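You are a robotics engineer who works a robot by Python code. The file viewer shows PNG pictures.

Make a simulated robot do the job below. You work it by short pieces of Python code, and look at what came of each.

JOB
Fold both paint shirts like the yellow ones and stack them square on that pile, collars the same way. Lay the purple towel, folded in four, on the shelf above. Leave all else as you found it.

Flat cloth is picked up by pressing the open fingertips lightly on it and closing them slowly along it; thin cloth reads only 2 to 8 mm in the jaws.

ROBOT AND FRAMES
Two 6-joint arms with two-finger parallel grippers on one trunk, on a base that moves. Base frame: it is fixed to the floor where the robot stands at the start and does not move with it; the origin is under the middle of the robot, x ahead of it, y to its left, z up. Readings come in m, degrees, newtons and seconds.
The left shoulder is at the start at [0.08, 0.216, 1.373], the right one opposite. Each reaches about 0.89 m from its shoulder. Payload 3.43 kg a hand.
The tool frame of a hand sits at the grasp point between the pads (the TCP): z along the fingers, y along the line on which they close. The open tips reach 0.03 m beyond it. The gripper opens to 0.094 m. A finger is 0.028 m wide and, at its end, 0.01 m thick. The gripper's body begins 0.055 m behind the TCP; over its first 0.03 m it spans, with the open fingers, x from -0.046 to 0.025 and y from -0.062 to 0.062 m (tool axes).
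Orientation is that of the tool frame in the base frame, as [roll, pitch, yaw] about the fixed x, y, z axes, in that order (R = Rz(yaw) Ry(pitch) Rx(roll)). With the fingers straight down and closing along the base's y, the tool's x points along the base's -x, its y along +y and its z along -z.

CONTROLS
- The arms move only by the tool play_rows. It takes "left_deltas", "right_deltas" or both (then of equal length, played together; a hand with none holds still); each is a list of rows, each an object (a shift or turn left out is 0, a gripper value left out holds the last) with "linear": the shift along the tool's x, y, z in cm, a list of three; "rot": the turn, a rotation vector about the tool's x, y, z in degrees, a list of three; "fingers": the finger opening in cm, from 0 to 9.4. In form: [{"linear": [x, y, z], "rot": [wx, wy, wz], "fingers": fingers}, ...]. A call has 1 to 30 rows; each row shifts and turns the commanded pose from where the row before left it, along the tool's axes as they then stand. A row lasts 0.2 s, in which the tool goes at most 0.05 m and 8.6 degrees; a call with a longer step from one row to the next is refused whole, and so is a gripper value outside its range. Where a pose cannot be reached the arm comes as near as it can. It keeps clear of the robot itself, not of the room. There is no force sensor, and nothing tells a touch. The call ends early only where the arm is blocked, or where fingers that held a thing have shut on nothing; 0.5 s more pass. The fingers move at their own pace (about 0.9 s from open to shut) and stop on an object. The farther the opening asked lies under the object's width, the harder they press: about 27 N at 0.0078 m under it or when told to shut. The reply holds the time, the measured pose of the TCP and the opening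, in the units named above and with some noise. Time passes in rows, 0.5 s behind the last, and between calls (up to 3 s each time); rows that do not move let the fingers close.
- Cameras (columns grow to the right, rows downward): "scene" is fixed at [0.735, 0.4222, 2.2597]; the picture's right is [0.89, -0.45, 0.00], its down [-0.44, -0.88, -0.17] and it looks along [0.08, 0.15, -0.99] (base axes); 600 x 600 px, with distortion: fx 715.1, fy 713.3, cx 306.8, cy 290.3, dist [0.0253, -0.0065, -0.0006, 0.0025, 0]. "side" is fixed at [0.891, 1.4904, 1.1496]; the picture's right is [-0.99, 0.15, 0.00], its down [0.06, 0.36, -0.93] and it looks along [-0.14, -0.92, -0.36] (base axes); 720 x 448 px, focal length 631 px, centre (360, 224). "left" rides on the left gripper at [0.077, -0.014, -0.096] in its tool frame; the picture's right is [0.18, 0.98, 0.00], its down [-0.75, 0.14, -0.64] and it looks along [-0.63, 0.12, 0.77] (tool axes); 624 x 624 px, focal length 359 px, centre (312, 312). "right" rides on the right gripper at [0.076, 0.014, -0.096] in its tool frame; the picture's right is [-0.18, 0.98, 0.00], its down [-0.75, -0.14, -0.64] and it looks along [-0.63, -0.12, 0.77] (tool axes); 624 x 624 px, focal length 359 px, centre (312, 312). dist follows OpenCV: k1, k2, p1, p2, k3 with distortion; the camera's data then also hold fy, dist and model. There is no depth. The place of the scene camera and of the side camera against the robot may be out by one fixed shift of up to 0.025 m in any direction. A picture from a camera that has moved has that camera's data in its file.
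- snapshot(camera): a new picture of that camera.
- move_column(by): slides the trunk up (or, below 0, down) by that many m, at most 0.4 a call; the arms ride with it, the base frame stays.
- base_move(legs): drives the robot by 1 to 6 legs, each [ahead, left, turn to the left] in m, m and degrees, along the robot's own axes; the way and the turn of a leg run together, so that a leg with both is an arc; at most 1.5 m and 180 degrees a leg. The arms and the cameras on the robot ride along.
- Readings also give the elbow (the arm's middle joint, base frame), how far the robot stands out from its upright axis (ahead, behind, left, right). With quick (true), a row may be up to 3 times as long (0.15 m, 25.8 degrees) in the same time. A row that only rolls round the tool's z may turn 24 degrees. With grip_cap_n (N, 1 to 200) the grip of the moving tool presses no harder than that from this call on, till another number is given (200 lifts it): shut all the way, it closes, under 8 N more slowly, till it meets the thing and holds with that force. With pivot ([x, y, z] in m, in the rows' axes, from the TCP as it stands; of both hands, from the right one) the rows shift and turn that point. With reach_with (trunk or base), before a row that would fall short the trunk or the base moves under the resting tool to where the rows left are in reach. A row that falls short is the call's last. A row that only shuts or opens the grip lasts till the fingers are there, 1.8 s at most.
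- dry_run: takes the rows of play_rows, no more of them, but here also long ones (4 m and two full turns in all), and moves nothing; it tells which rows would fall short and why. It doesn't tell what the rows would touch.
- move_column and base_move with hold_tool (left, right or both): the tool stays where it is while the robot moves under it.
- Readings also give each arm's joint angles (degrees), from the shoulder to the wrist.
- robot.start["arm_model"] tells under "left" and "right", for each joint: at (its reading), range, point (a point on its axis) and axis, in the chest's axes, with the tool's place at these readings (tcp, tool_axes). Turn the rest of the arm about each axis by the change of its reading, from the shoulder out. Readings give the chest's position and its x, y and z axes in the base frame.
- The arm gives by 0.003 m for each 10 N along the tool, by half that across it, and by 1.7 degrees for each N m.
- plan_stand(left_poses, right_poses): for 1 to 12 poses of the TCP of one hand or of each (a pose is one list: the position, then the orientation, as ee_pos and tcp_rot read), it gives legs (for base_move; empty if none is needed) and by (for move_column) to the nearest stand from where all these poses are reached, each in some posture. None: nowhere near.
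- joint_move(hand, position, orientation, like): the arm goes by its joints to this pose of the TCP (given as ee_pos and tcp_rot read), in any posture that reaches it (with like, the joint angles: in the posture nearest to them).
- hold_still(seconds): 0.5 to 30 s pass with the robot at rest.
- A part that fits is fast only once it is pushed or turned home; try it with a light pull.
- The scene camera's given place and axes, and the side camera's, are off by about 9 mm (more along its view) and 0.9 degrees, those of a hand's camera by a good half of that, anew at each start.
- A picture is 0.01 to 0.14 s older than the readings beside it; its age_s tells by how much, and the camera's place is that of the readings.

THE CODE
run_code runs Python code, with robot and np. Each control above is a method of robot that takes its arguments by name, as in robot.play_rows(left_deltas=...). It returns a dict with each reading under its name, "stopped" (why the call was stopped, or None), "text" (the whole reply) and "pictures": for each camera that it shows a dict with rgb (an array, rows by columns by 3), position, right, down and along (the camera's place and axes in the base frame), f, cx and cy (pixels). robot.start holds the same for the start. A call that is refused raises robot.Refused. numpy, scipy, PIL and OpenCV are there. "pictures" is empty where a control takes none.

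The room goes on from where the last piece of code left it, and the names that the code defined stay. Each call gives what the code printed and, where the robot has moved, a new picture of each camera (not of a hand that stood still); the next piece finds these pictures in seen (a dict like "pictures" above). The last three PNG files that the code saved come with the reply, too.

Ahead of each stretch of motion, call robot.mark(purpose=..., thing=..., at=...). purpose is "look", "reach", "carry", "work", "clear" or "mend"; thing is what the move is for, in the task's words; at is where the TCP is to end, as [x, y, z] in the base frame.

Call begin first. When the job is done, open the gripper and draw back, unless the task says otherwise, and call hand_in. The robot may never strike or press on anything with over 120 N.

Request:
begin()

```text
The code runs in /workdir/runs/start0.
time_s: 0.0
left_ee_pos: [0.3944, 0.3837, 0.9109]
left_tcp_rot: [179.8, 0.3, 179.8]
left_opening: 0.0941
left_joint angles: [28.1, 2.4, 0.0, 113.1, -0.1, -115.1, -28.4]
left_elbow: [0.126, 0.24, 1.013]
right_ee_pos: [0.4592, 0.037, 0.9115]
right_tcp_rot: [-180.0, 0.0, -180.0]
right_opening: 0.0941
right_joint angles: [-33.7, 17.7, 0.0, 93.0, 0.0, -110.7, 33.7]
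right_elbow: [0.201, -0.135, 1.039]
trunk travel left (down, up): [-0.705, 0.135]
robot x, y, heading: [-0.0012, 0.0023, -0.1]
stands out: [0.51, 0.33, 0.44, 0.31]
chest position: [0.0003, 0.0001, 1.3731]
chest axes: [[1.0, 0.0, -0.0002], [0.0, 1.0, -0.0001], [0.0002, 0.0001, 1.0]]
at 0 s; pictures: scene, right, left, side
```

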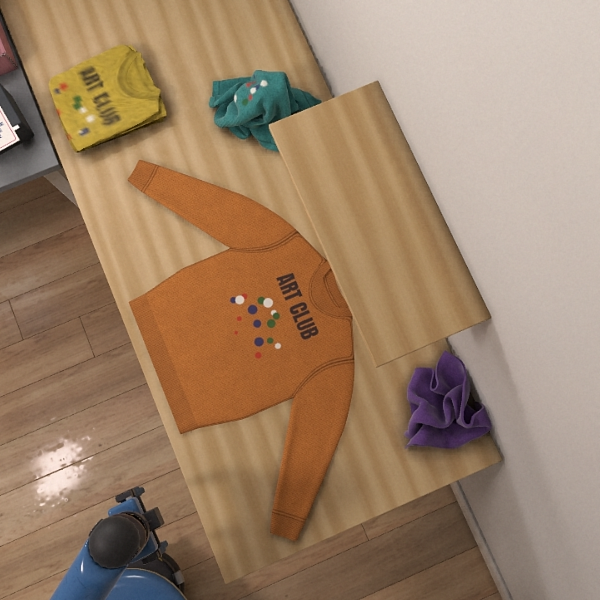

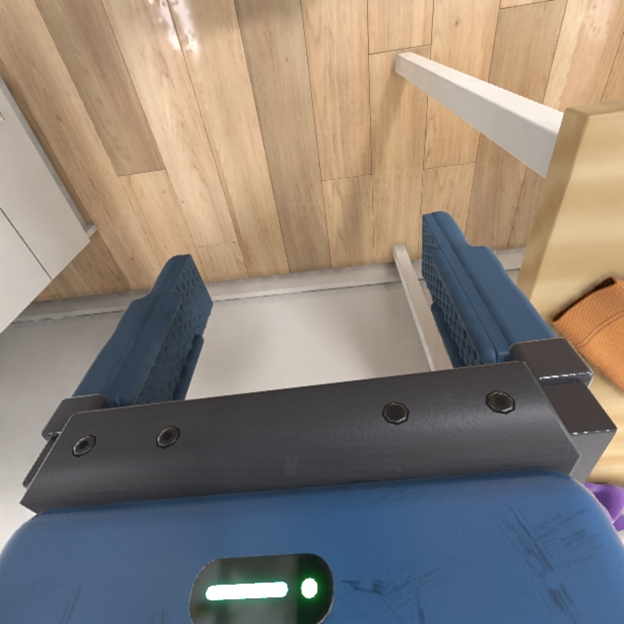

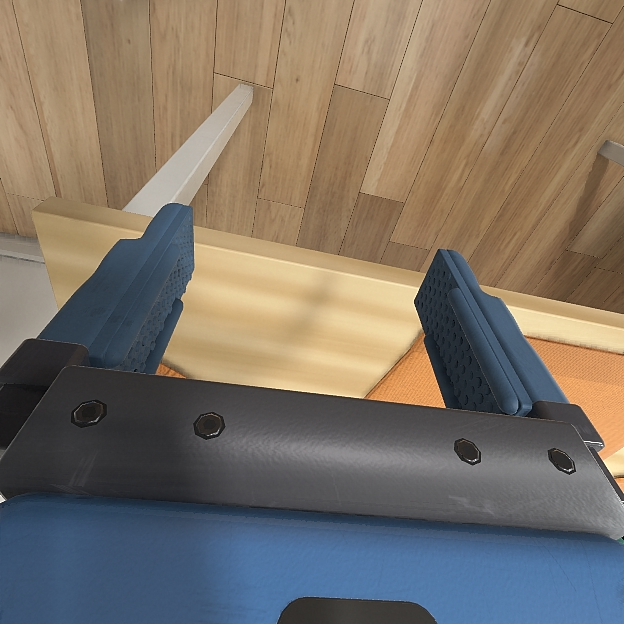

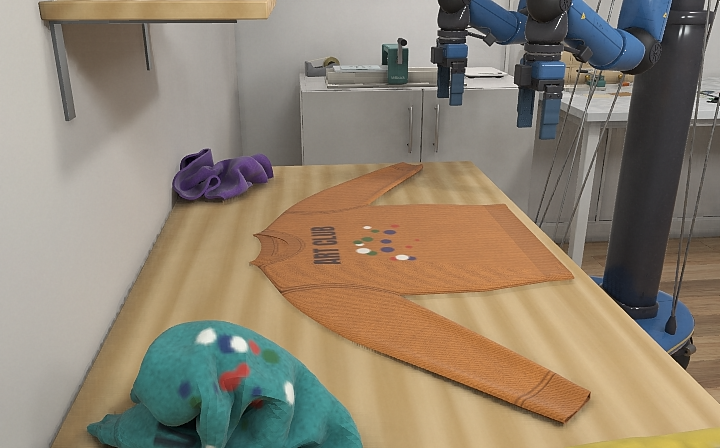

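```python
import numpy as np, cv2, json
from PIL import Image
print(robot.start.keys())
for k,v in robot.start['pictures'].items():
    print(k,{a:(b if a!='rgb' else b.shape) for a,b in v.items()})
print(robot.start['arm_model'])
print(robot.start['text'])
S=robot.start['pictures']
Image.fromarray(S['scene']['rgb']).resize((1500,1500),Image.LANCZOS).save('scene_big.png')
Image.fromarray(S['side']['rgb']).resize((1800,1120),Image.LANCZOS).save('side_big.png')
print([m for m in dir(robot) if not m.startswith('_')])
```

```text
dict_keys(['stopped', 'text', 'time_s', 'left_ee_pos', 'left_tcp_rot', 'left_opening', 'left_joint angles', 'left_elbow', 'right_ee_pos', 'right_tcp_rot', 'right_opening', 'right_joint angles', 'right_elbow', 'trunk travel left (down, up)', 'robot x, y, heading', 'stands out', 'chest position', 'chest axes', 'pictures', 'arm_model'])
scene {'position': array([0.735 , 0.4222, 2.2597]), 'right': array([ 0.8931, -0.4498,  0.    ]), 'down': array([-0.4435, -0.8806, -0.1669]), 'along': array([ 0.0751,  0.149 , -0.986 ]), 'f': 715.1, 'cx': 306.8, 'cy': 290.3, 'fy': 713.3, 'dist': array([ 0.0253, -0.0065, -0.0006,  0.0025,  0.    ]), 'model': 'radial', 'age_s': 0.024, 'rgb': (600, 600, 3)}
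right {'position': array([0.3826, 0.0517, 1.0081]), 'right': array([ 0.1839,  0.9829, -0.0015]), 'down': array([ 0.7517, -0.1397,  0.6446]), 'along': array([ 0.6335, -0.1197, -0.7645]), 'f': 359.4, 'cx': 312.0, 'cy': 312.0, 'age_s': 0.025, 'rgb': (624, 624, 3)}
left {'position': array([0.3179, 0.3687, 1.0072]), 'right': array([-1.803e-01,  9.836e-01,  9.000e-04]), 'down': array([0.7489, 0.1367, 0.6484]), 'along': array([ 0.6377,  0.1177, -0.7613]), 'f': 359.4, 'cx': 312.0, 'cy': 312.0, 'age_s': 0.027, 'rgb': (624, 624, 3)}
side {'position': array([0.891 , 1.4904, 1.1496]), 'right': array([-0.9883,  0.1525,  0.    ]), 'down': array([ 0.0553,  0.3581, -0.9321]), 'along': array([-0.1422, -0.9211, -0.3623]), 'f': 631.0, 'cx': 360.0, 'cy': 224.0, 'age_s': 0.021, 'rgb': (448, 720, 3)}
{'left': {'at': [28.08, 2.44, 0.0, 113.08, -0.09, -115.13, -28.35], 'range': [[-107.0, 107.0], [-66.0, 124.0], [0.0, 0.0], [2.0, 147.0], [-164.0, 164.0], [-115.0, 115.0], [-172.0, 172.0]], 'point': [[0.0797, 0.2155, 0.1021], [0.0797, 0.2155, 0.0002], [0.0839, 0.2177, -0.1084], [0.1261, 0.2402, -0.3603], [0.2211, 0.2909, -0.3499], [0.393, 0.3826, -0.2568], [0.3934, 0.3829, -0.3268]], 'axis': [[-0.0002, -0.0001, 1.0], [0.4707, -0.8823, 0.0], [0.0, 0.0, 0.0], [0.4707, -0.8823, 0.0], [-0.7961, -0.4247, -0.4311], [0.4712, -0.882, -0.0014], [-0.0055, -0.0045, 1.0]], 'slides': [False, False, False, False, False, False, False], 'tcp': [0.3941, 0.3835, -0.4618], 'tool_axes': [[-1.0, 0.0041, -0.0055], [0.0041, 1.0, 0.0045], [0.0055, 0.0045, -1.0]]}, 'right': {'at': [-33.67, 17.67, 0.0, 93.02, 0.0, -110.67, 33.66], 'range': [[-107.0, 107.0], [-66.0, 124.0], [0.0, 0.0], [2.0, 147.0], [-164.0, 164.0], [-115.0, 115.0], [-172.0, 172.0]], 'point': [[0.0797, -0.2158, 0.1021], [0.0797, -0.2157, 0.0002], [0.1072, -0.1974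, -0.1034], [0.2007, -0.1352, -0.3339], [0.2907, -0.0752, -0.3326], [0.4588, 0.0367, -0.2563], [0.4588, 0.0368, -0.3263]], 'axis': [[0.0002, 0.0001, -1.0], [0.5544, -0.8323, 0.0], [0.0, 0.0, 0.0], [0.5544, -0.8323, 0.0], [0.7785, 0.5186, 0.3535], [0.5544, -0.8323, 0.0], [0.0004, 0.0003, -1.0]], 'slides': [False, False, False, False, False, False, False], 'tcp': [0.4589, 0.0368, -0.4613], 'tool_axes': [[-1.0, -0.0001, -0.0004], [-0.0001, 1.0, 0.0003], [0.0004, 0.0003, -1.0]]}}
time_s: 0.0
left_ee_pos: [0.3944, 0.3837, 0.9109]
left_tcp_rot: [179.8, 0.3, 179.8]
left_opening: 0.0941
left_joint angles: [28.1, 2.4, 0.0, 113.1, -0.1, -115.1, -28.4]
left_elbow: [0.126, 0.24, 1.013]
right_ee_pos: [0.4592, 0.037, 0.9115]
right_tcp_rot: [-180.0, 0.0, -180.0]
right_opening: 0.0941
right_joint angles: [-33.7, 17.7, 0.0, 93.0, 0.0, -110.7, 33.7]
right_elbow: [0.201, -0.135, 1.039]
trunk travel left (down, up): [-0.705, 0.135]
robot x, y, heading: [-0.0012, 0.0023, -0.1]
stands out: [0.51, 0.33, 0.44, 0.31]
chest position: [0.0003, 0.0001, 1.3731]
chest axes: [[1.0, 0.0, -0.0002], [0.0, 1.0, -0.0001], [0.0002, 0.0001, 1.0]]
['Refused', 'start']
at 0 s; pictures: scene_big.png, side_big.png
```

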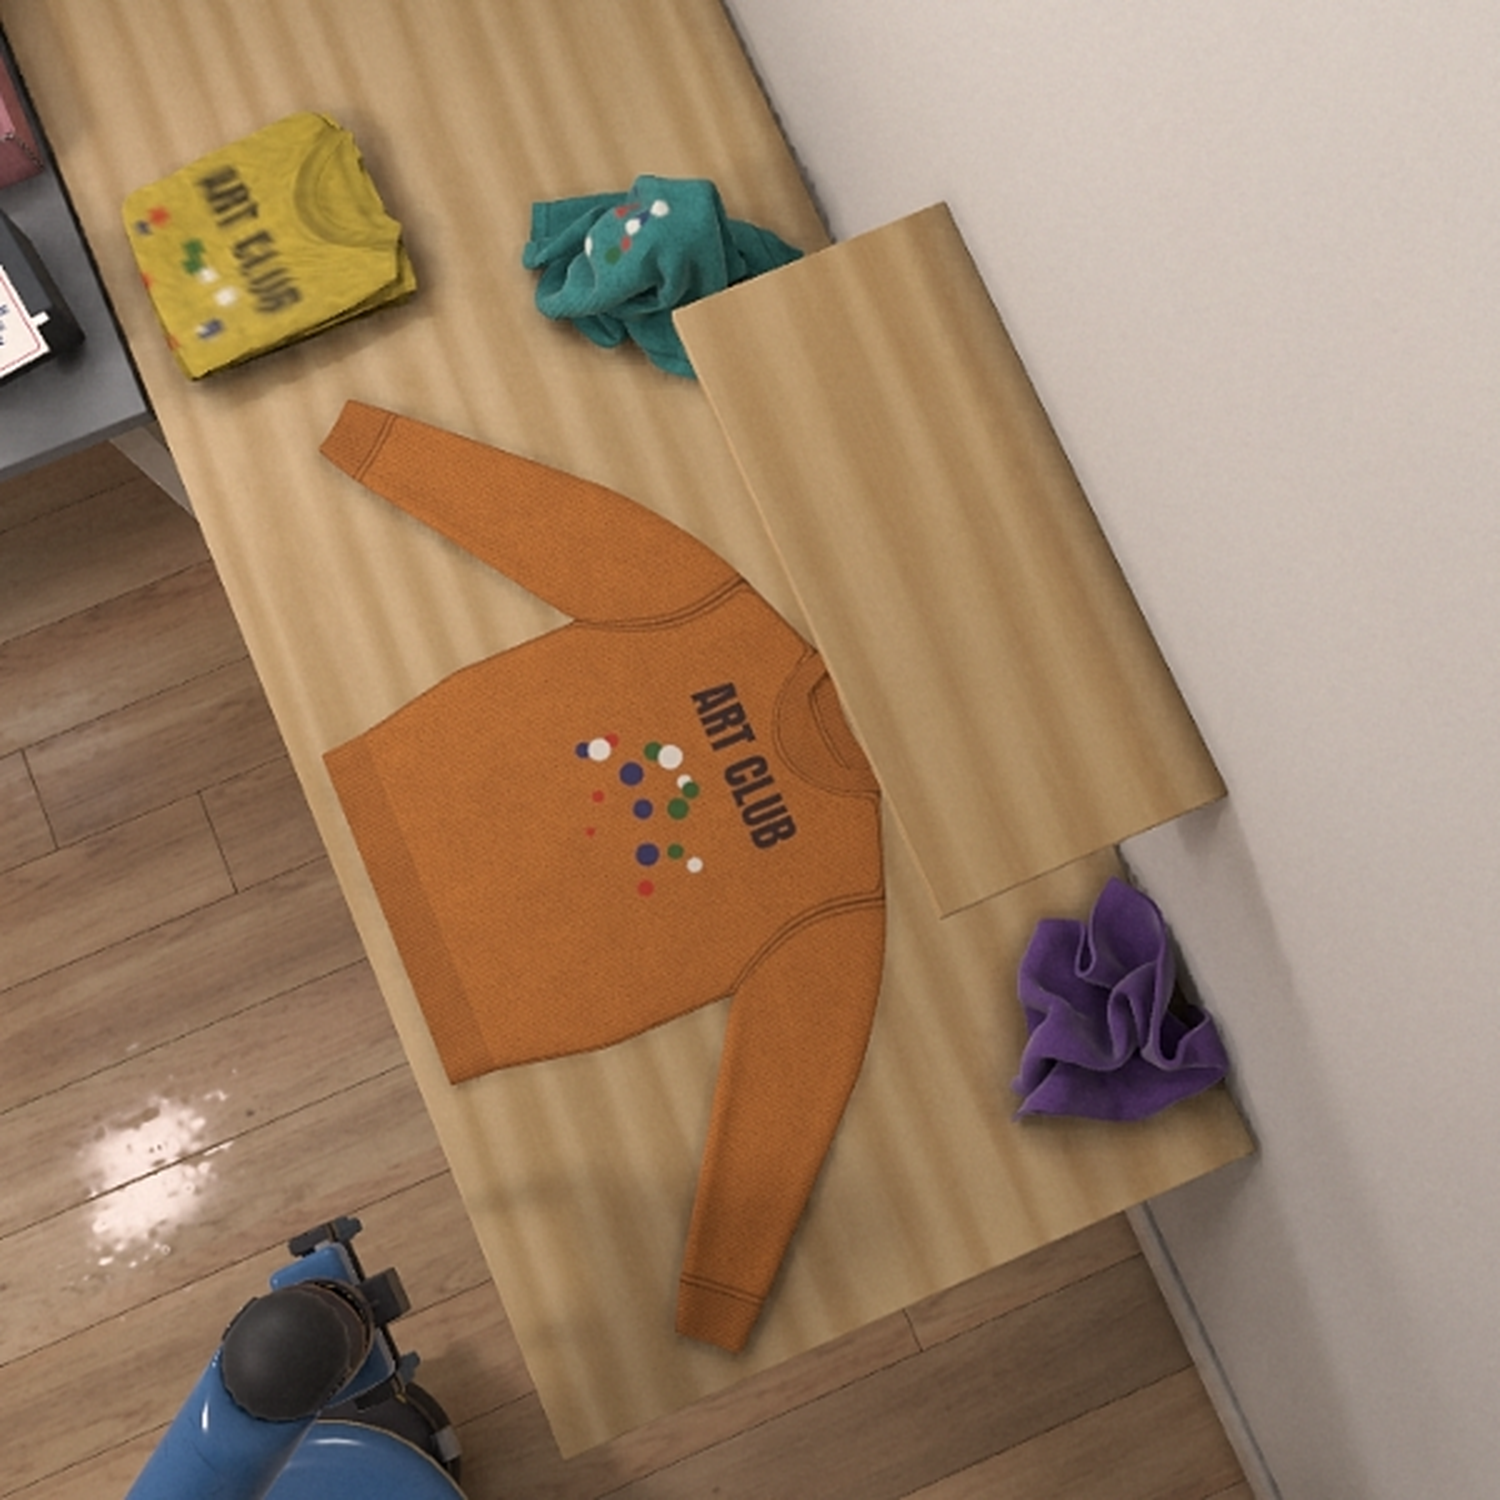

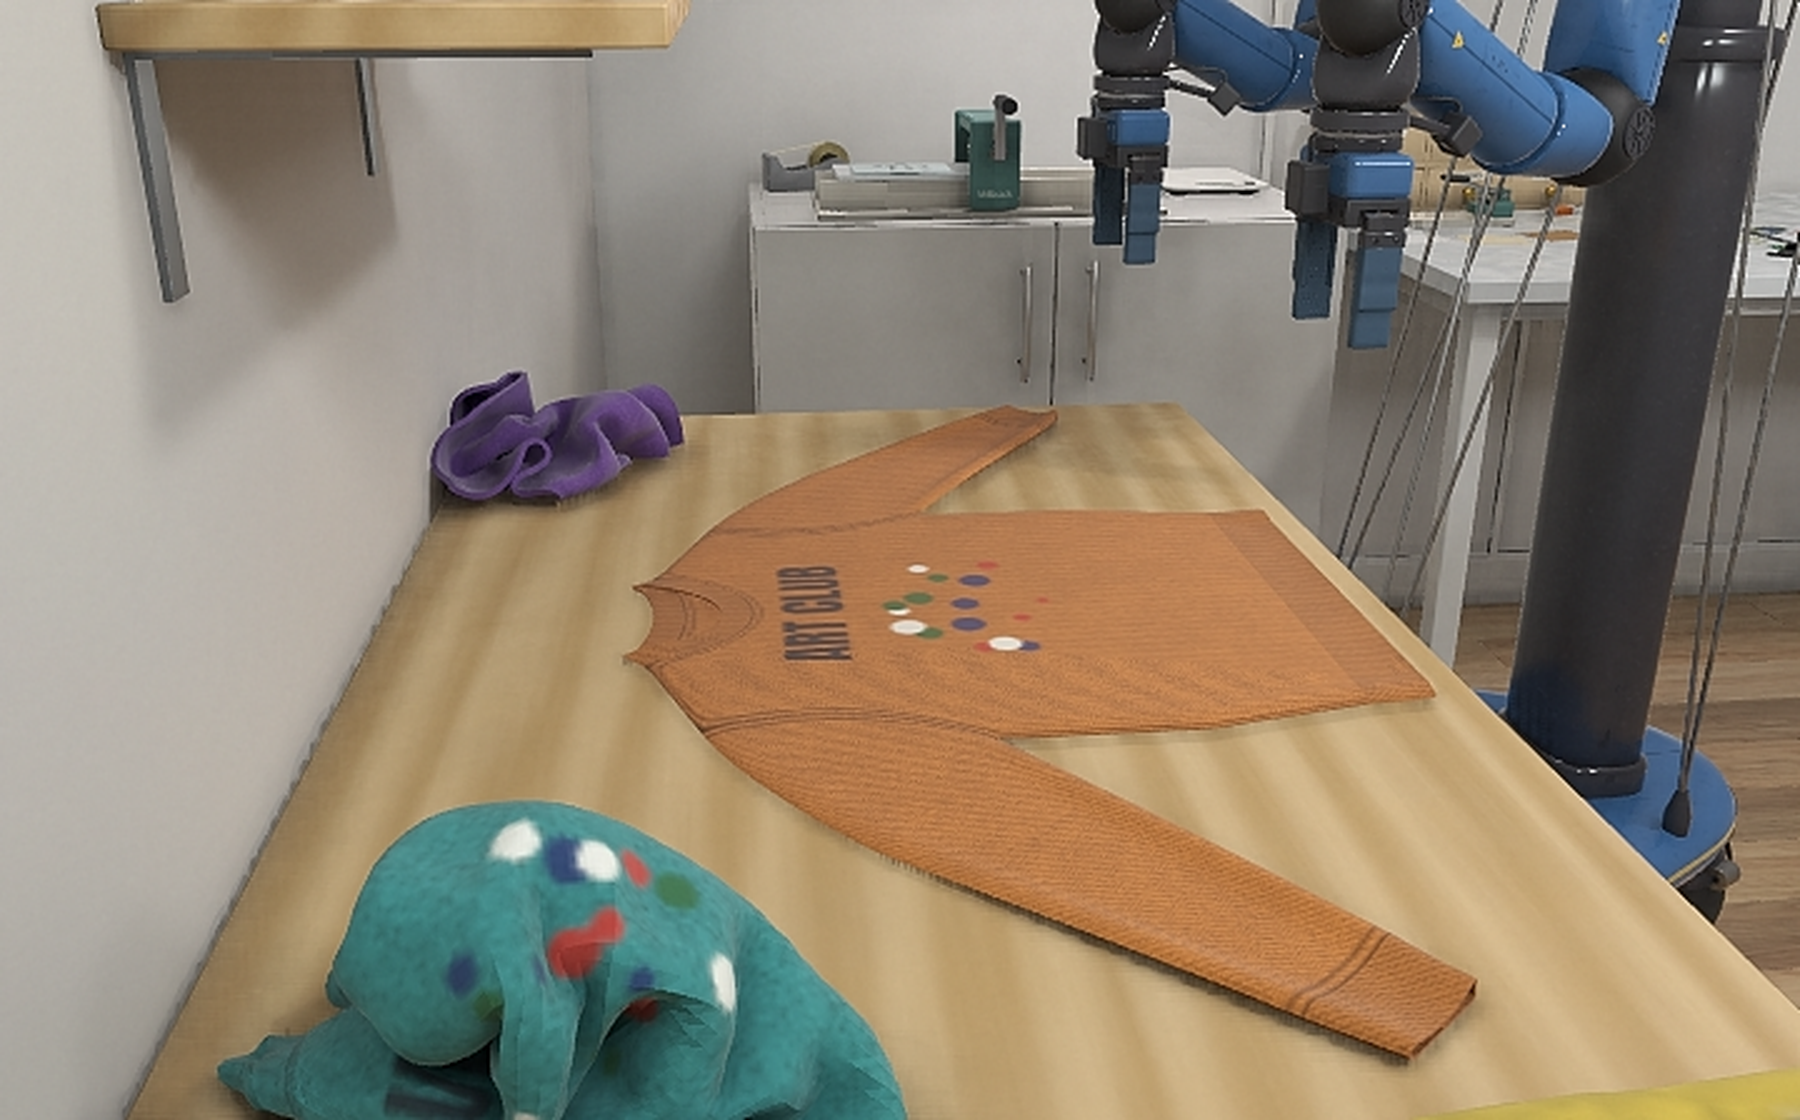

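```python
from scipy.spatial.transform import Rotation as Rot
def ray(c,u,v):
    fx=c['f']; fy=c.get('fy',fx)
    if 'dist' in c:
        K=np.array([[fx,0,c['cx']],[0,fy,c['cy']],[0,0,1]])
        p=cv2.undistortPoints(np.array([[[u,v]]],float),K,np.array(c['dist'],float))[0,0]
    else: p=[(u-c['cx'])/fx,(v-c['cy'])/fy]
    d=p[0]*np.array(c['right'])+p[1]*np.array(c['down'])+np.array(c['along'])
    return np.array(c['position'],float),d/np.linalg.norm(d)
def onz(c,u,v,z):
    o,d=ray(c,u,v); return o+d*(z-o[2])/d[2]
def proj(c,P):
    P=np.atleast_2d(np.array(P,float))-c['position']
    x=P@c['right'];y=P@c['down'];z=P@c['along']
    x=x/z;y=y/z
    if 'dist' in c:
        k1,k2,p1,p2,k3=c['dist']; r2=x*x+y*y; g=1+k1*r2+k2*r2**2+k3*r2**3
        x,y=x*g+2*p1*x*y+p2*(r2+2*x*x), y*g+p1*(r2+2*y*y)+2*p2*x*y
    return np.stack([c['f']*x+c['cx'],c.get('fy',c['f'])*y+c['cy']],1)
def tri(*obs):
    A=np.zeros((3,3));b=np.zeros(3);R=[]
    for c,u,v in obs:
        o,d=ray(c,u,v);M=np.eye(3)-np.outer(d,d);A+=M;b+=M@o;R.append((o,M))
    p=np.linalg.solve(A,b)
    return p,[round(float(np.linalg.norm(M@(p-o))),4) for o,M in R]
np.set_printoptions(precision=4,suppress=True,linewidth=150)
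sc,sd=S['scene'],S['side']
def B(u,v,s=2.5): return ((u+.5)/s-.5,(v+.5)/s-.5)
pairs={'hemL':((323,757),(1435,695)),'hemR':((452,1085),(1265,511)),'cuffL1':((349,400),(1411,1059)),'cuffL2':((319,448),(1476,980)),
'pitL':((577,621),(1010,740)),'pitR':((734,994),(922,513)),'shL':((745,580),(704,735)),'tableNearR':((566,1459),(1180,403)),'dotW':((599,749),(1005,643)),'dotW2':((695,865),(918,569)),'dotW3':((670,757),(908,627)),'dotR':((646,888),(988,565)),
'cuffR1':((677,1331),(1056,411)),'cuffR2':((740,1353),(1008,406)),'shelfFL':((672,314),(672,5)),'shelfBL':((946,202),(100,5))}
for k,(a,b) in pairs.items():
    print(k,*tri((sc,*B(*a)),(sd,*B(*b))))
print('table corner w/ hands',tri((sc,*B(566,1459)),(sd,*B(1180,403)),(S['left'],33,209),(S['right'],566,109)))
print(tri((S['left'],33,209),(S['right'],566,109)))
Image.fromarray(S['left']['rgb']).resize((1248,1248),Image.LANCZOS).save('l.png')
Image.fromarray(S['right']['rgb']).resize((1248,1248),Image.LANCZOS).save('r.png')
```

```text
hemL [0.5008 0.7911 0.7814] [0.0031, 0.0031]
hemR [0.4828 0.498  0.7812] [0.0032, 0.0032]
cuffL1 [0.6484 1.0663 0.7831] [0.0052, 0.0052]
cuffL2 [0.6084 1.0357 0.7899] [0.0047, 0.0047]
pitL [0.7368 0.8016 0.7793] [0.0075, 0.0075]
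pitR [0.7199 0.4599 0.7795] [0.003, 0.003]
shL [0.8842 0.7686 0.7771] [0.0035, 0.0035]
tableNearR [0.4424 0.1959 0.775 ] [0.0006, 0.0006]
dotW [0.7105 0.6924 0.7822] [0.0024, 0.0024]
dotW2 [0.7395 0.5689 0.781 ] [0.0019, 0.0019]
dotW3 [0.7607 0.6596 0.7813] [0.0022, 0.0022]
dotR [0.6946 0.5701 0.7814] [0.0021, 0.0021]
cuffR1 [0.5657 0.244  0.7866] [0.0009, 0.0009]
cuffR2 [0.6004 0.2065 0.7819] [0.001, 0.001]
shelfFL [0.8849 0.8708 1.1305] [0.0046, 0.0046]
shelfBL [1.0854 0.8574 1.1317] [0.0031, 0.0031]
table corner w/ hands (array([0.4487, 0.1957, 0.7744]), [0.0057, 0.0067, 0.0088, 0.009])
(array([0.4586, 0.1938, 0.7648]), [0.0029, 0.0029])
at 0 s; pictures: l.png, r.png
```

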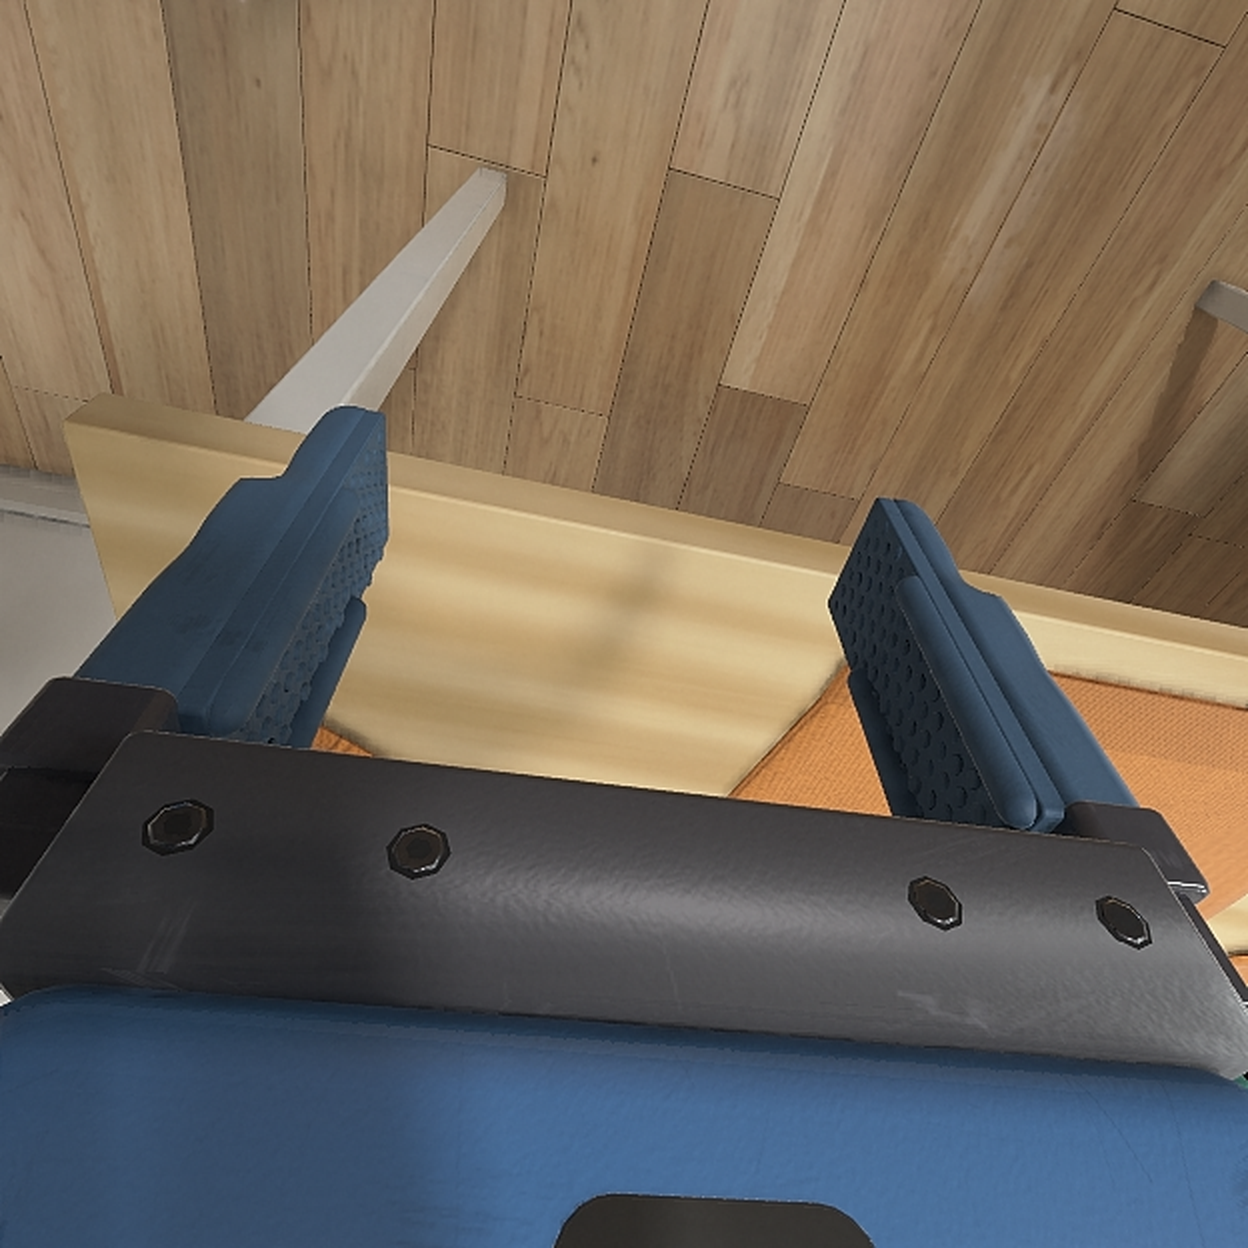

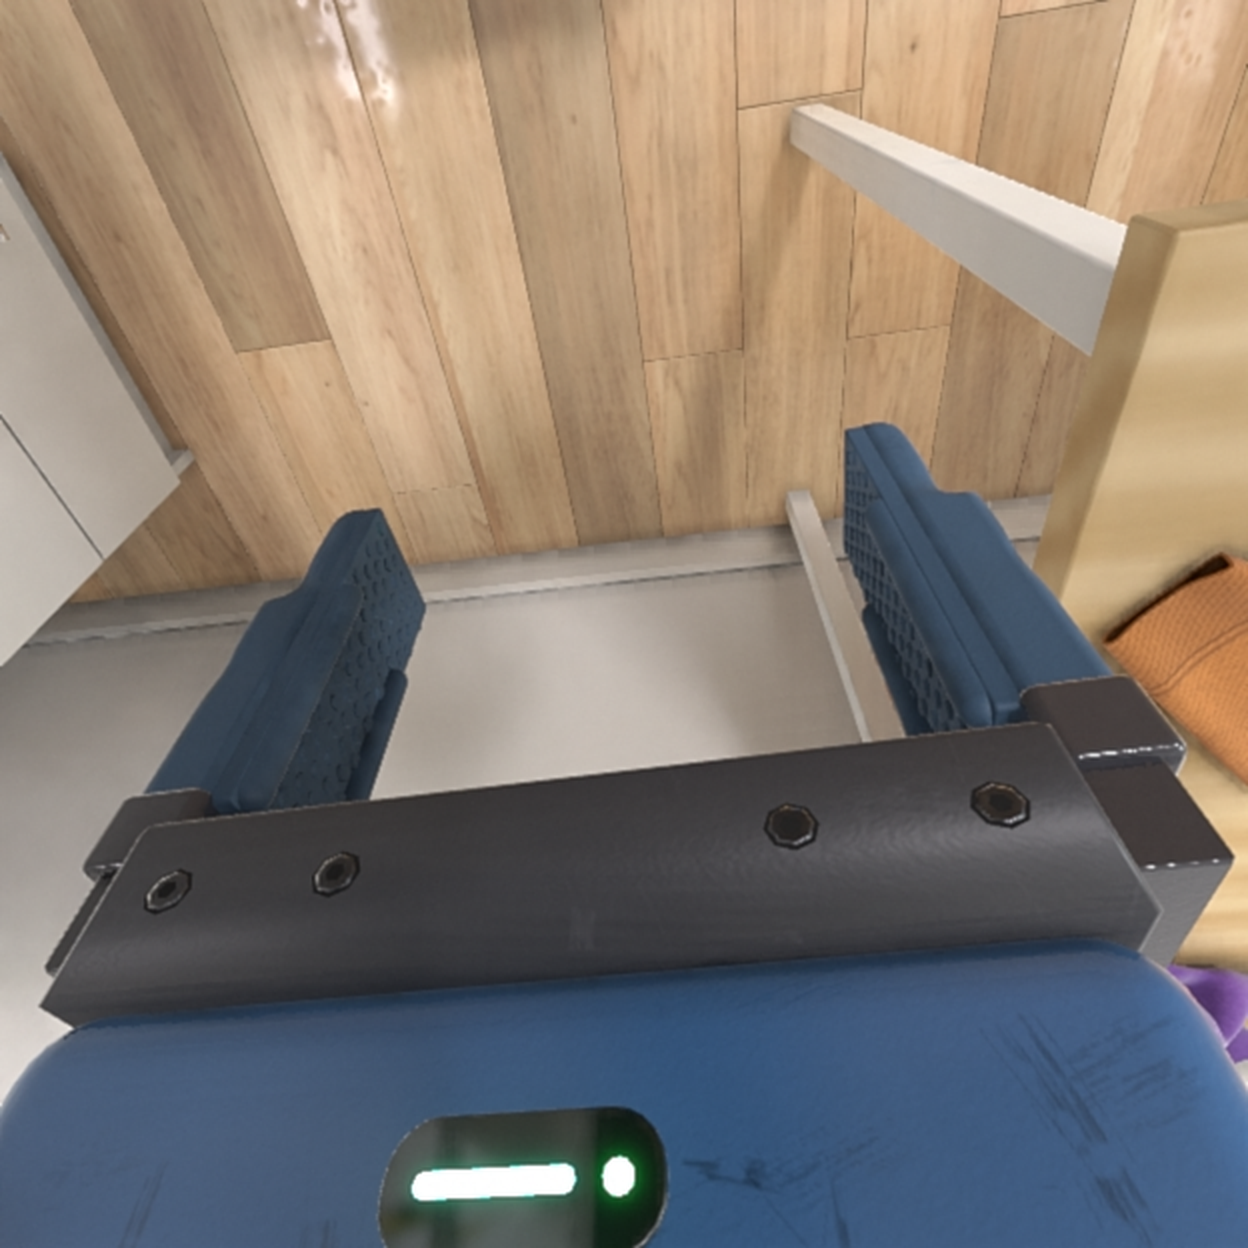

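```python
def avg(cam,n=6):
    acc=None
    for i in range(n):
        r=robot.snapshot(camera=cam); c=r['pictures'][cam]
        acc=c['rgb'].astype(float) if acc is None else acc+c['rgb']
    c=dict(c); c['rgb']=(acc/n).round().astype(np.uint8); return c
def ortho(c,z,x0,x1,y0,y1,ppm=1000,name=None,grid=0.05,pts=None,lab=True):
    # image: up = +x, left = +y
    W=int((y1-y0)*ppm);H=int((x1-x0)*ppm)
    U,V=np.meshgrid(np.arange(W),np.arange(H))
    P=np.stack([x1-V.ravel()/ppm,y1-U.ravel()/ppm,np.full(W*H,z)],1)
    uv=proj(c,P).astype(np.float32)
    back=((P-c['position'])@c['along'])<0.01
    uv[back]=-100
    im=cv2.remap(c['rgb'],uv[:,0].reshape(H,W),uv[:,1].reshape(H,W),cv2.INTER_CUBIC)
    if grid:
        ov=im.copy()
        for x in np.arange(np.ceil(x0/grid)*grid,x1,grid):
            v=int(round((x1-x)*ppm)); cv2.line(ov,(0,v),(W,v),(255,255,255),1)
        for y in np.arange(np.ceil(y0/grid)*grid,y1,grid):
            u=int(round((y1-y)*ppm)); cv2.line(ov,(u,0),(u,H),(255,255,255),1)
        im=cv2.addWeighted(ov,0.3,im,0.7,0)
        for x in np.arange(np.ceil(x0/grid)*grid,x1,grid):
            v=int(round((x1-x)*ppm)); cv2.putText(im,'%.2f'%x,(2,v+4),0,0.45,(0,0,0),3);cv2.putText(im,'%.2f'%x,(2,v+4),0,0.45,(255,255,255),1)
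        for y in np.arange(np.ceil(y0/grid)*grid,y1,grid):
            u=int(round((y1-y)*ppm)); cv2.putText(im,'%.2f'%y,(u-16,14),0,0.42,(0,0,0),3);cv2.putText(im,'%.2f'%y,(u-16,14),0,0.42,(255,255,255),1)
    if pts is not None:
        for p in pts: cv2.circle(im,(int((y1-p[1])*ppm),int((x1-p[0])*ppm)),4,(255,0,0),-1)
    if name: Image.fromarray(im).save(name)
    return im
def crop(c,u0,v0,u1,v1,s,name):
    im=Image.fromarray(c['rgb'][v0:v1,u0:u1]); im.resize((int((u1-u0)*s),int((v1-v0)*s)),Image.BICUBIC).save(name)
sc=avg('scene',8); sd=avg('side',4)
sc0=sc
ortho(sc,0.777,0.35,1.15,0.1,1.7,1100,'top.png')
crop(sc,30,25,190,170,8,'pile.png')
crop(sc,195,50,335,170,8,'teal.png')
```

```text
at 0 s; pictures: top.png, pile.png, teal.png
```

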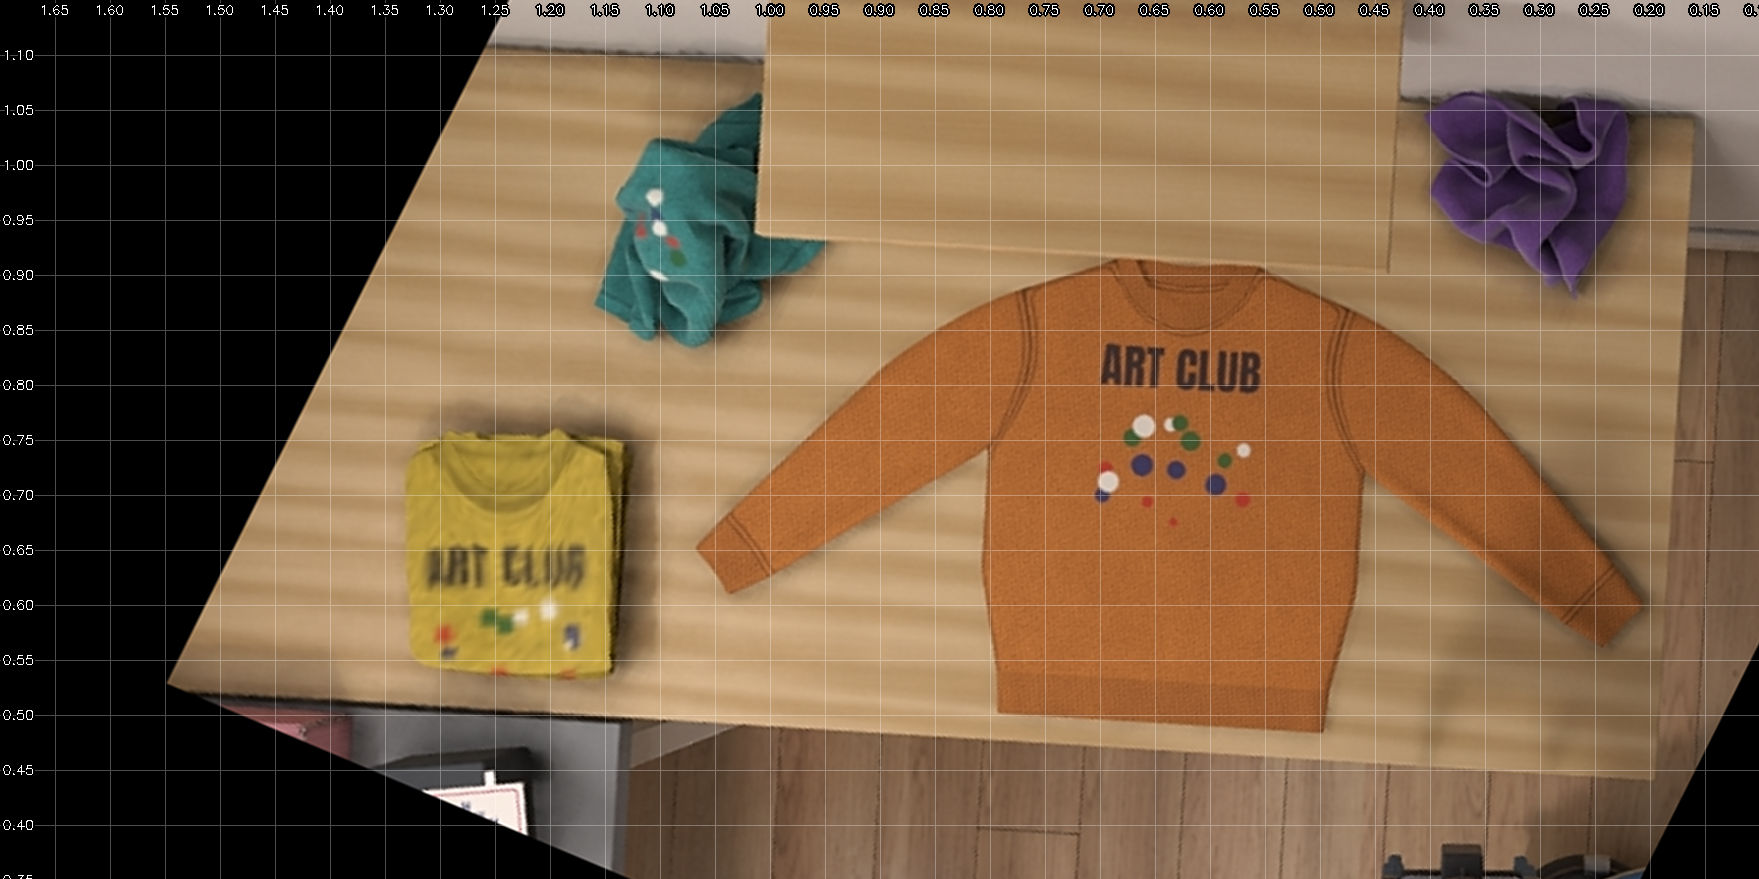

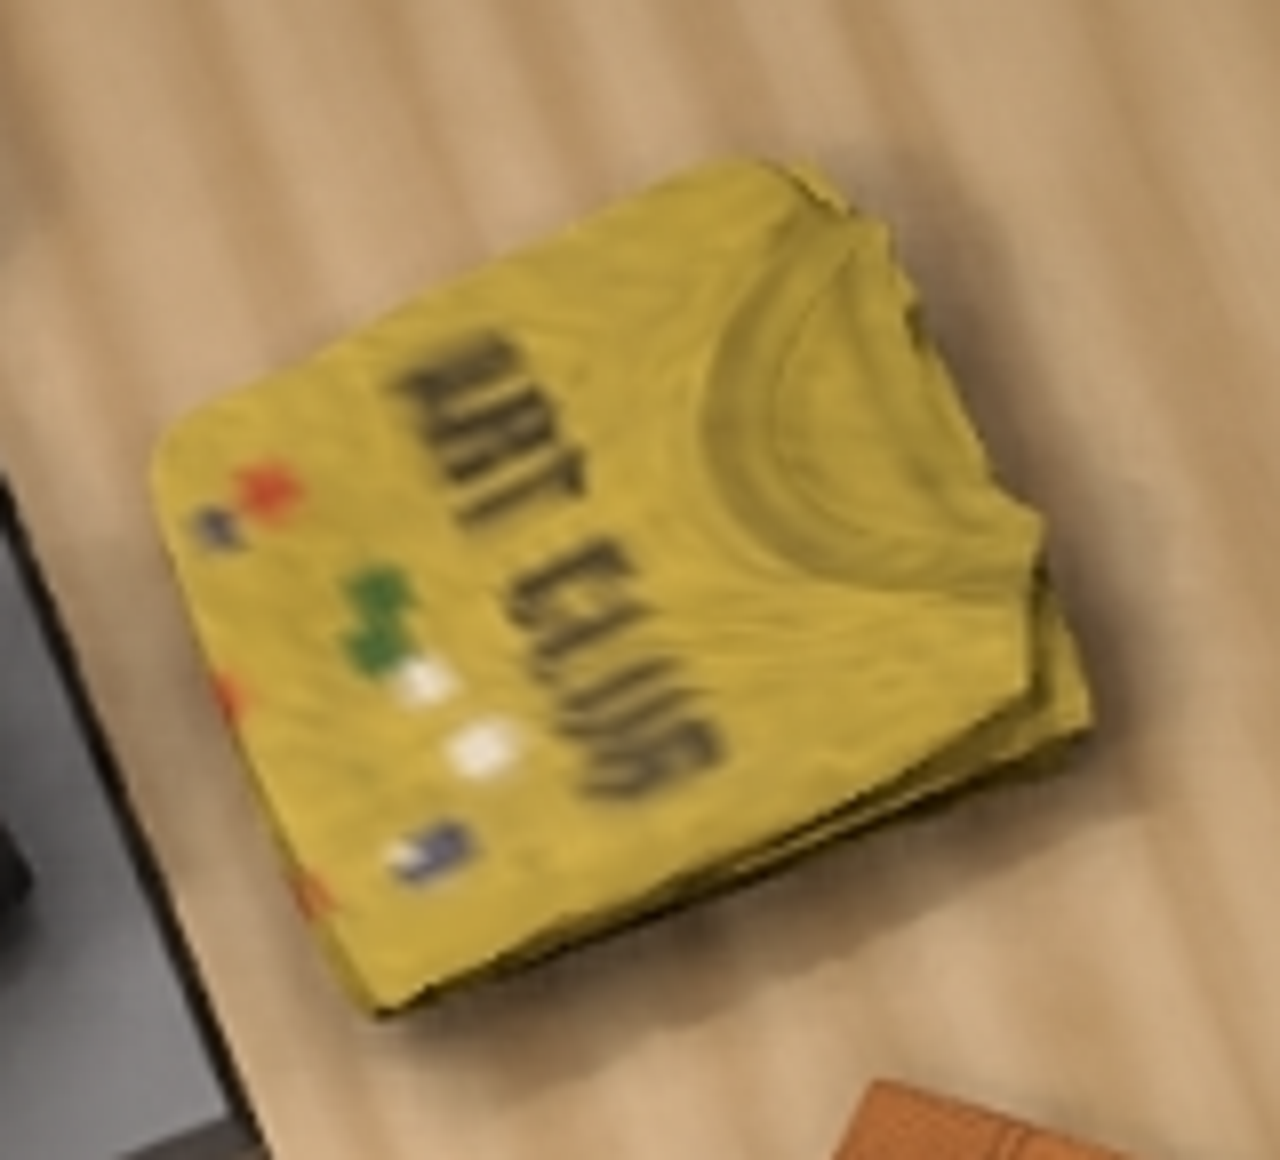

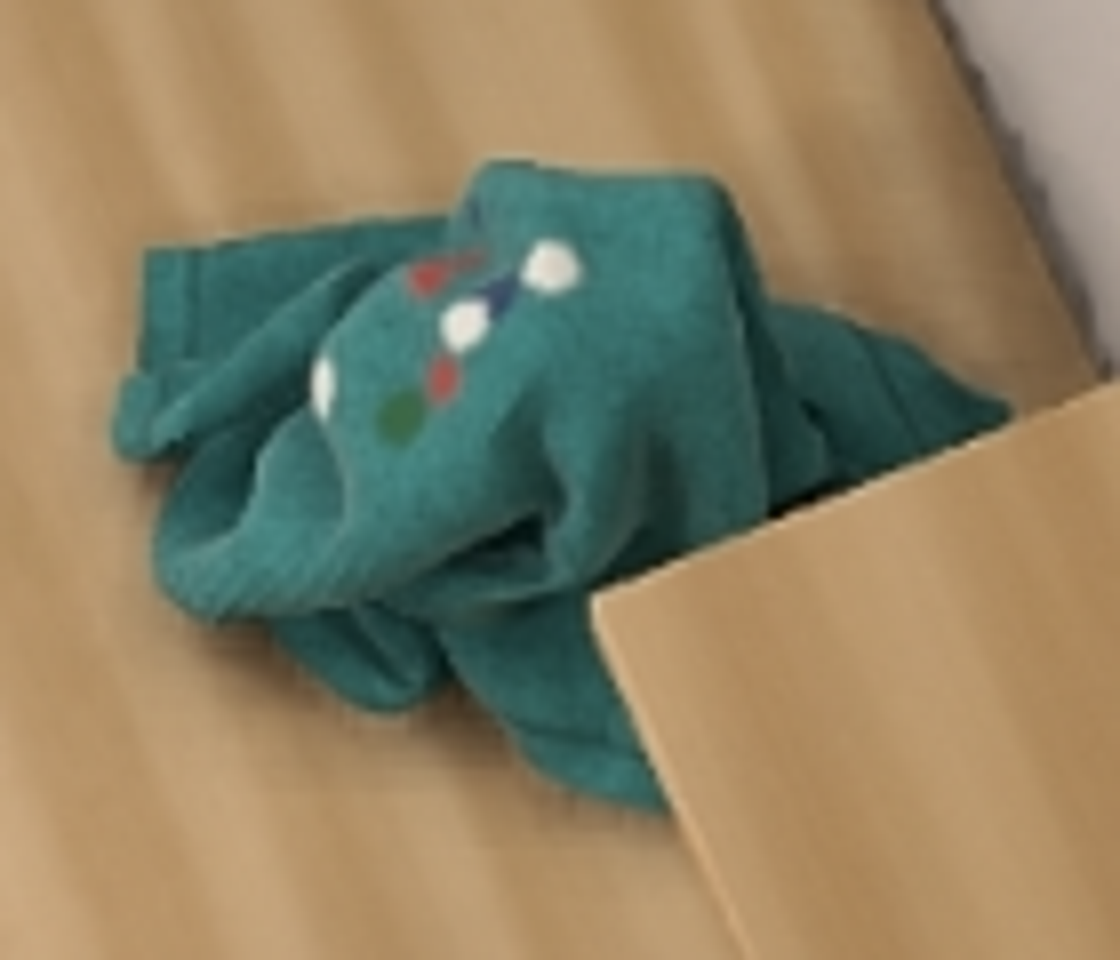

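```python
print('grey leg foot',onz(S['left'],602,148,0),'table leg',onz(S['left'],247,87,0),onz(S['right'],405,55,0))
for z in (0.5,0.6,0.7,0.77): print(z,onz(sc,*B(150,412),z),onz(sc,*B(0,478),z))
for z in (1.13,1.14): print('shelf',z,[onz(sc,*B(*p),z)[:2] for p in [(672,314),(946,202),(1227,794),(941,917)]])
print('table',[onz(sc,*B(*p),0.772)[:2] for p in [(566,1459),(1256,1150),(155,420),(0,20),(722,0)]])
# side-view heights at the shelf's near end y~0.865
def ony(c,u,v,y):
    o,d=ray(c,u,v); return o+d*(y-o[1])/d[1]
print('shelf under',ony(sd,*B(668,46),0.87),ony(sd,*B(104,48),0.86),'bracket',ony(sd,*B(592,56),0.83),ony(sd,*B(175,300),0.83))
print('pile edge from side', [ony(sd,*B(*p),1.14) for p in [(1420,1118),(1799,1070)]])
AM=robot.start['arm_model']
def fk(h,q,full=False):
    m=AM[h]; R=np.eye(3); t=np.zeros(3); pts=[]
    for i in range(7):
        p=np.array(m['point'][i]); a=np.array(m['axis'][i]); pts.append(R@p+t)
        if np.linalg.norm(a)<.5: continue
        Ri=Rot.from_rotvec(a/np.linalg.norm(a)*np.radians(q[i]-m['at'][i])).as_matrix()
        t=R@(p-Ri@p)+t; R=R@Ri
    P=R@np.array(m['tcp'])+t; A=R@np.array(m['tool_axes']).T
    return (P,A,pts) if full else (P,A)
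for h in ('left','right'):
    print(fk(h,AM[h]['at']), Rot.from_euler('xyz',robot.start[h+'_tcp_rot'],degrees=True).as_matrix())
for h in ('left','right'):
    P=np.array(robot.start[h+'_ee_pos']);R=Rot.from_euler('xyz',robot.start[h+'_tcp_rot'],degrees=True).as_matrix()
    tips=[P+R@np.array([sx*.014,sy*.047,.03]) for sy in(-1,1) for sx in (1,-1)]
    print(h,proj(S[h],tips)*2+.5, (proj(sd,tips)+.5)*2.5-.5)
crop(sd,420,0,580,160,7,'a.png'); crop(sc,0,0,120,240,5,'b.png'); crop(sc,60,470,220,600,7,'c.png')
```

```text
grey leg foot [0.4614 1.1781 0.    ] table leg [0.4917 0.2429 0.    ] [0.5007 0.2446 0.    ]
0.5 [0.4496 1.2668 0.5   ] [0.285  1.2704 0.5   ]
0.6 [0.4658 1.2188 0.6   ] [0.3106 1.2222 0.6   ]
0.7 [0.482  1.1708 0.7   ] [0.3361 1.174  0.7   ]
0.77 [0.4934 1.1372 0.77  ] [0.354  1.1402 0.77  ]
shelf 1.13 [array([0.8896, 0.8711]), array([1.089 , 0.8593]), array([1.0617, 0.4229]), array([0.8635, 0.4351])]
shelf 1.14 [array([0.8882, 0.8672]), array([1.0859, 0.8554]), array([1.0588, 0.4229]), array([0.8624, 0.435 ])]
table [array([0.4424, 0.1953]), array([1.0437, 0.1589]), array([0.4946, 1.1276]), array([0.5211, 1.5343]), array([1.1106, 1.261 ])]
shelf under [0.8826 0.87   1.1156] [1.0827 0.86   1.116 ] bracket [0.9118 0.83   1.1099] [1.0817 0.83   1.0187]
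pile edge from side [array([0.6801, 1.14  , 0.8241]), array([0.556 , 1.14  , 0.8262])]
(array([ 0.3941,  0.3835, -0.4618]), array([[-1.    ,  0.0041,  0.0055],
       [ 0.0041,  1.    ,  0.0045],
       [-0.0055,  0.0045, -1.    ]])) [[-1.      0.0035  0.0052]
 [ 0.0035  1.      0.0035]
 [-0.0052  0.0035 -1.    ]]
(array([ 0.4589,  0.0368, -0.4613]), array([[-1.    , -0.0001,  0.0004],
       [-0.0001,  1.    ,  0.0003],
       [-0.0004,  0.0003, -1.    ]])) [[-1. -0.  0.]
 [-0.  1. -0.]
 [ 0. -0. -1.]]
left [[392.7149 409.5838]
 [395.4606 535.7218]
 [873.4864 492.7698]
 [823.1561 601.1316]] [[1321.4535  316.7542]
 [1287.2558  317.7385]
 [1372.595   344.2279]
 [1335.976   345.3819]]
right [[379.9017 494.9093]
 [429.6642 602.7765]
 [860.0746 412.7132]
 [856.8987 538.3544]] [[1117.3222  241.6285]
 [1089.5099  242.3903]
 [1145.733   259.1223]
 [1116.3402  259.9775]]
at 0 s; pictures: a.png, b.png, c.png
```

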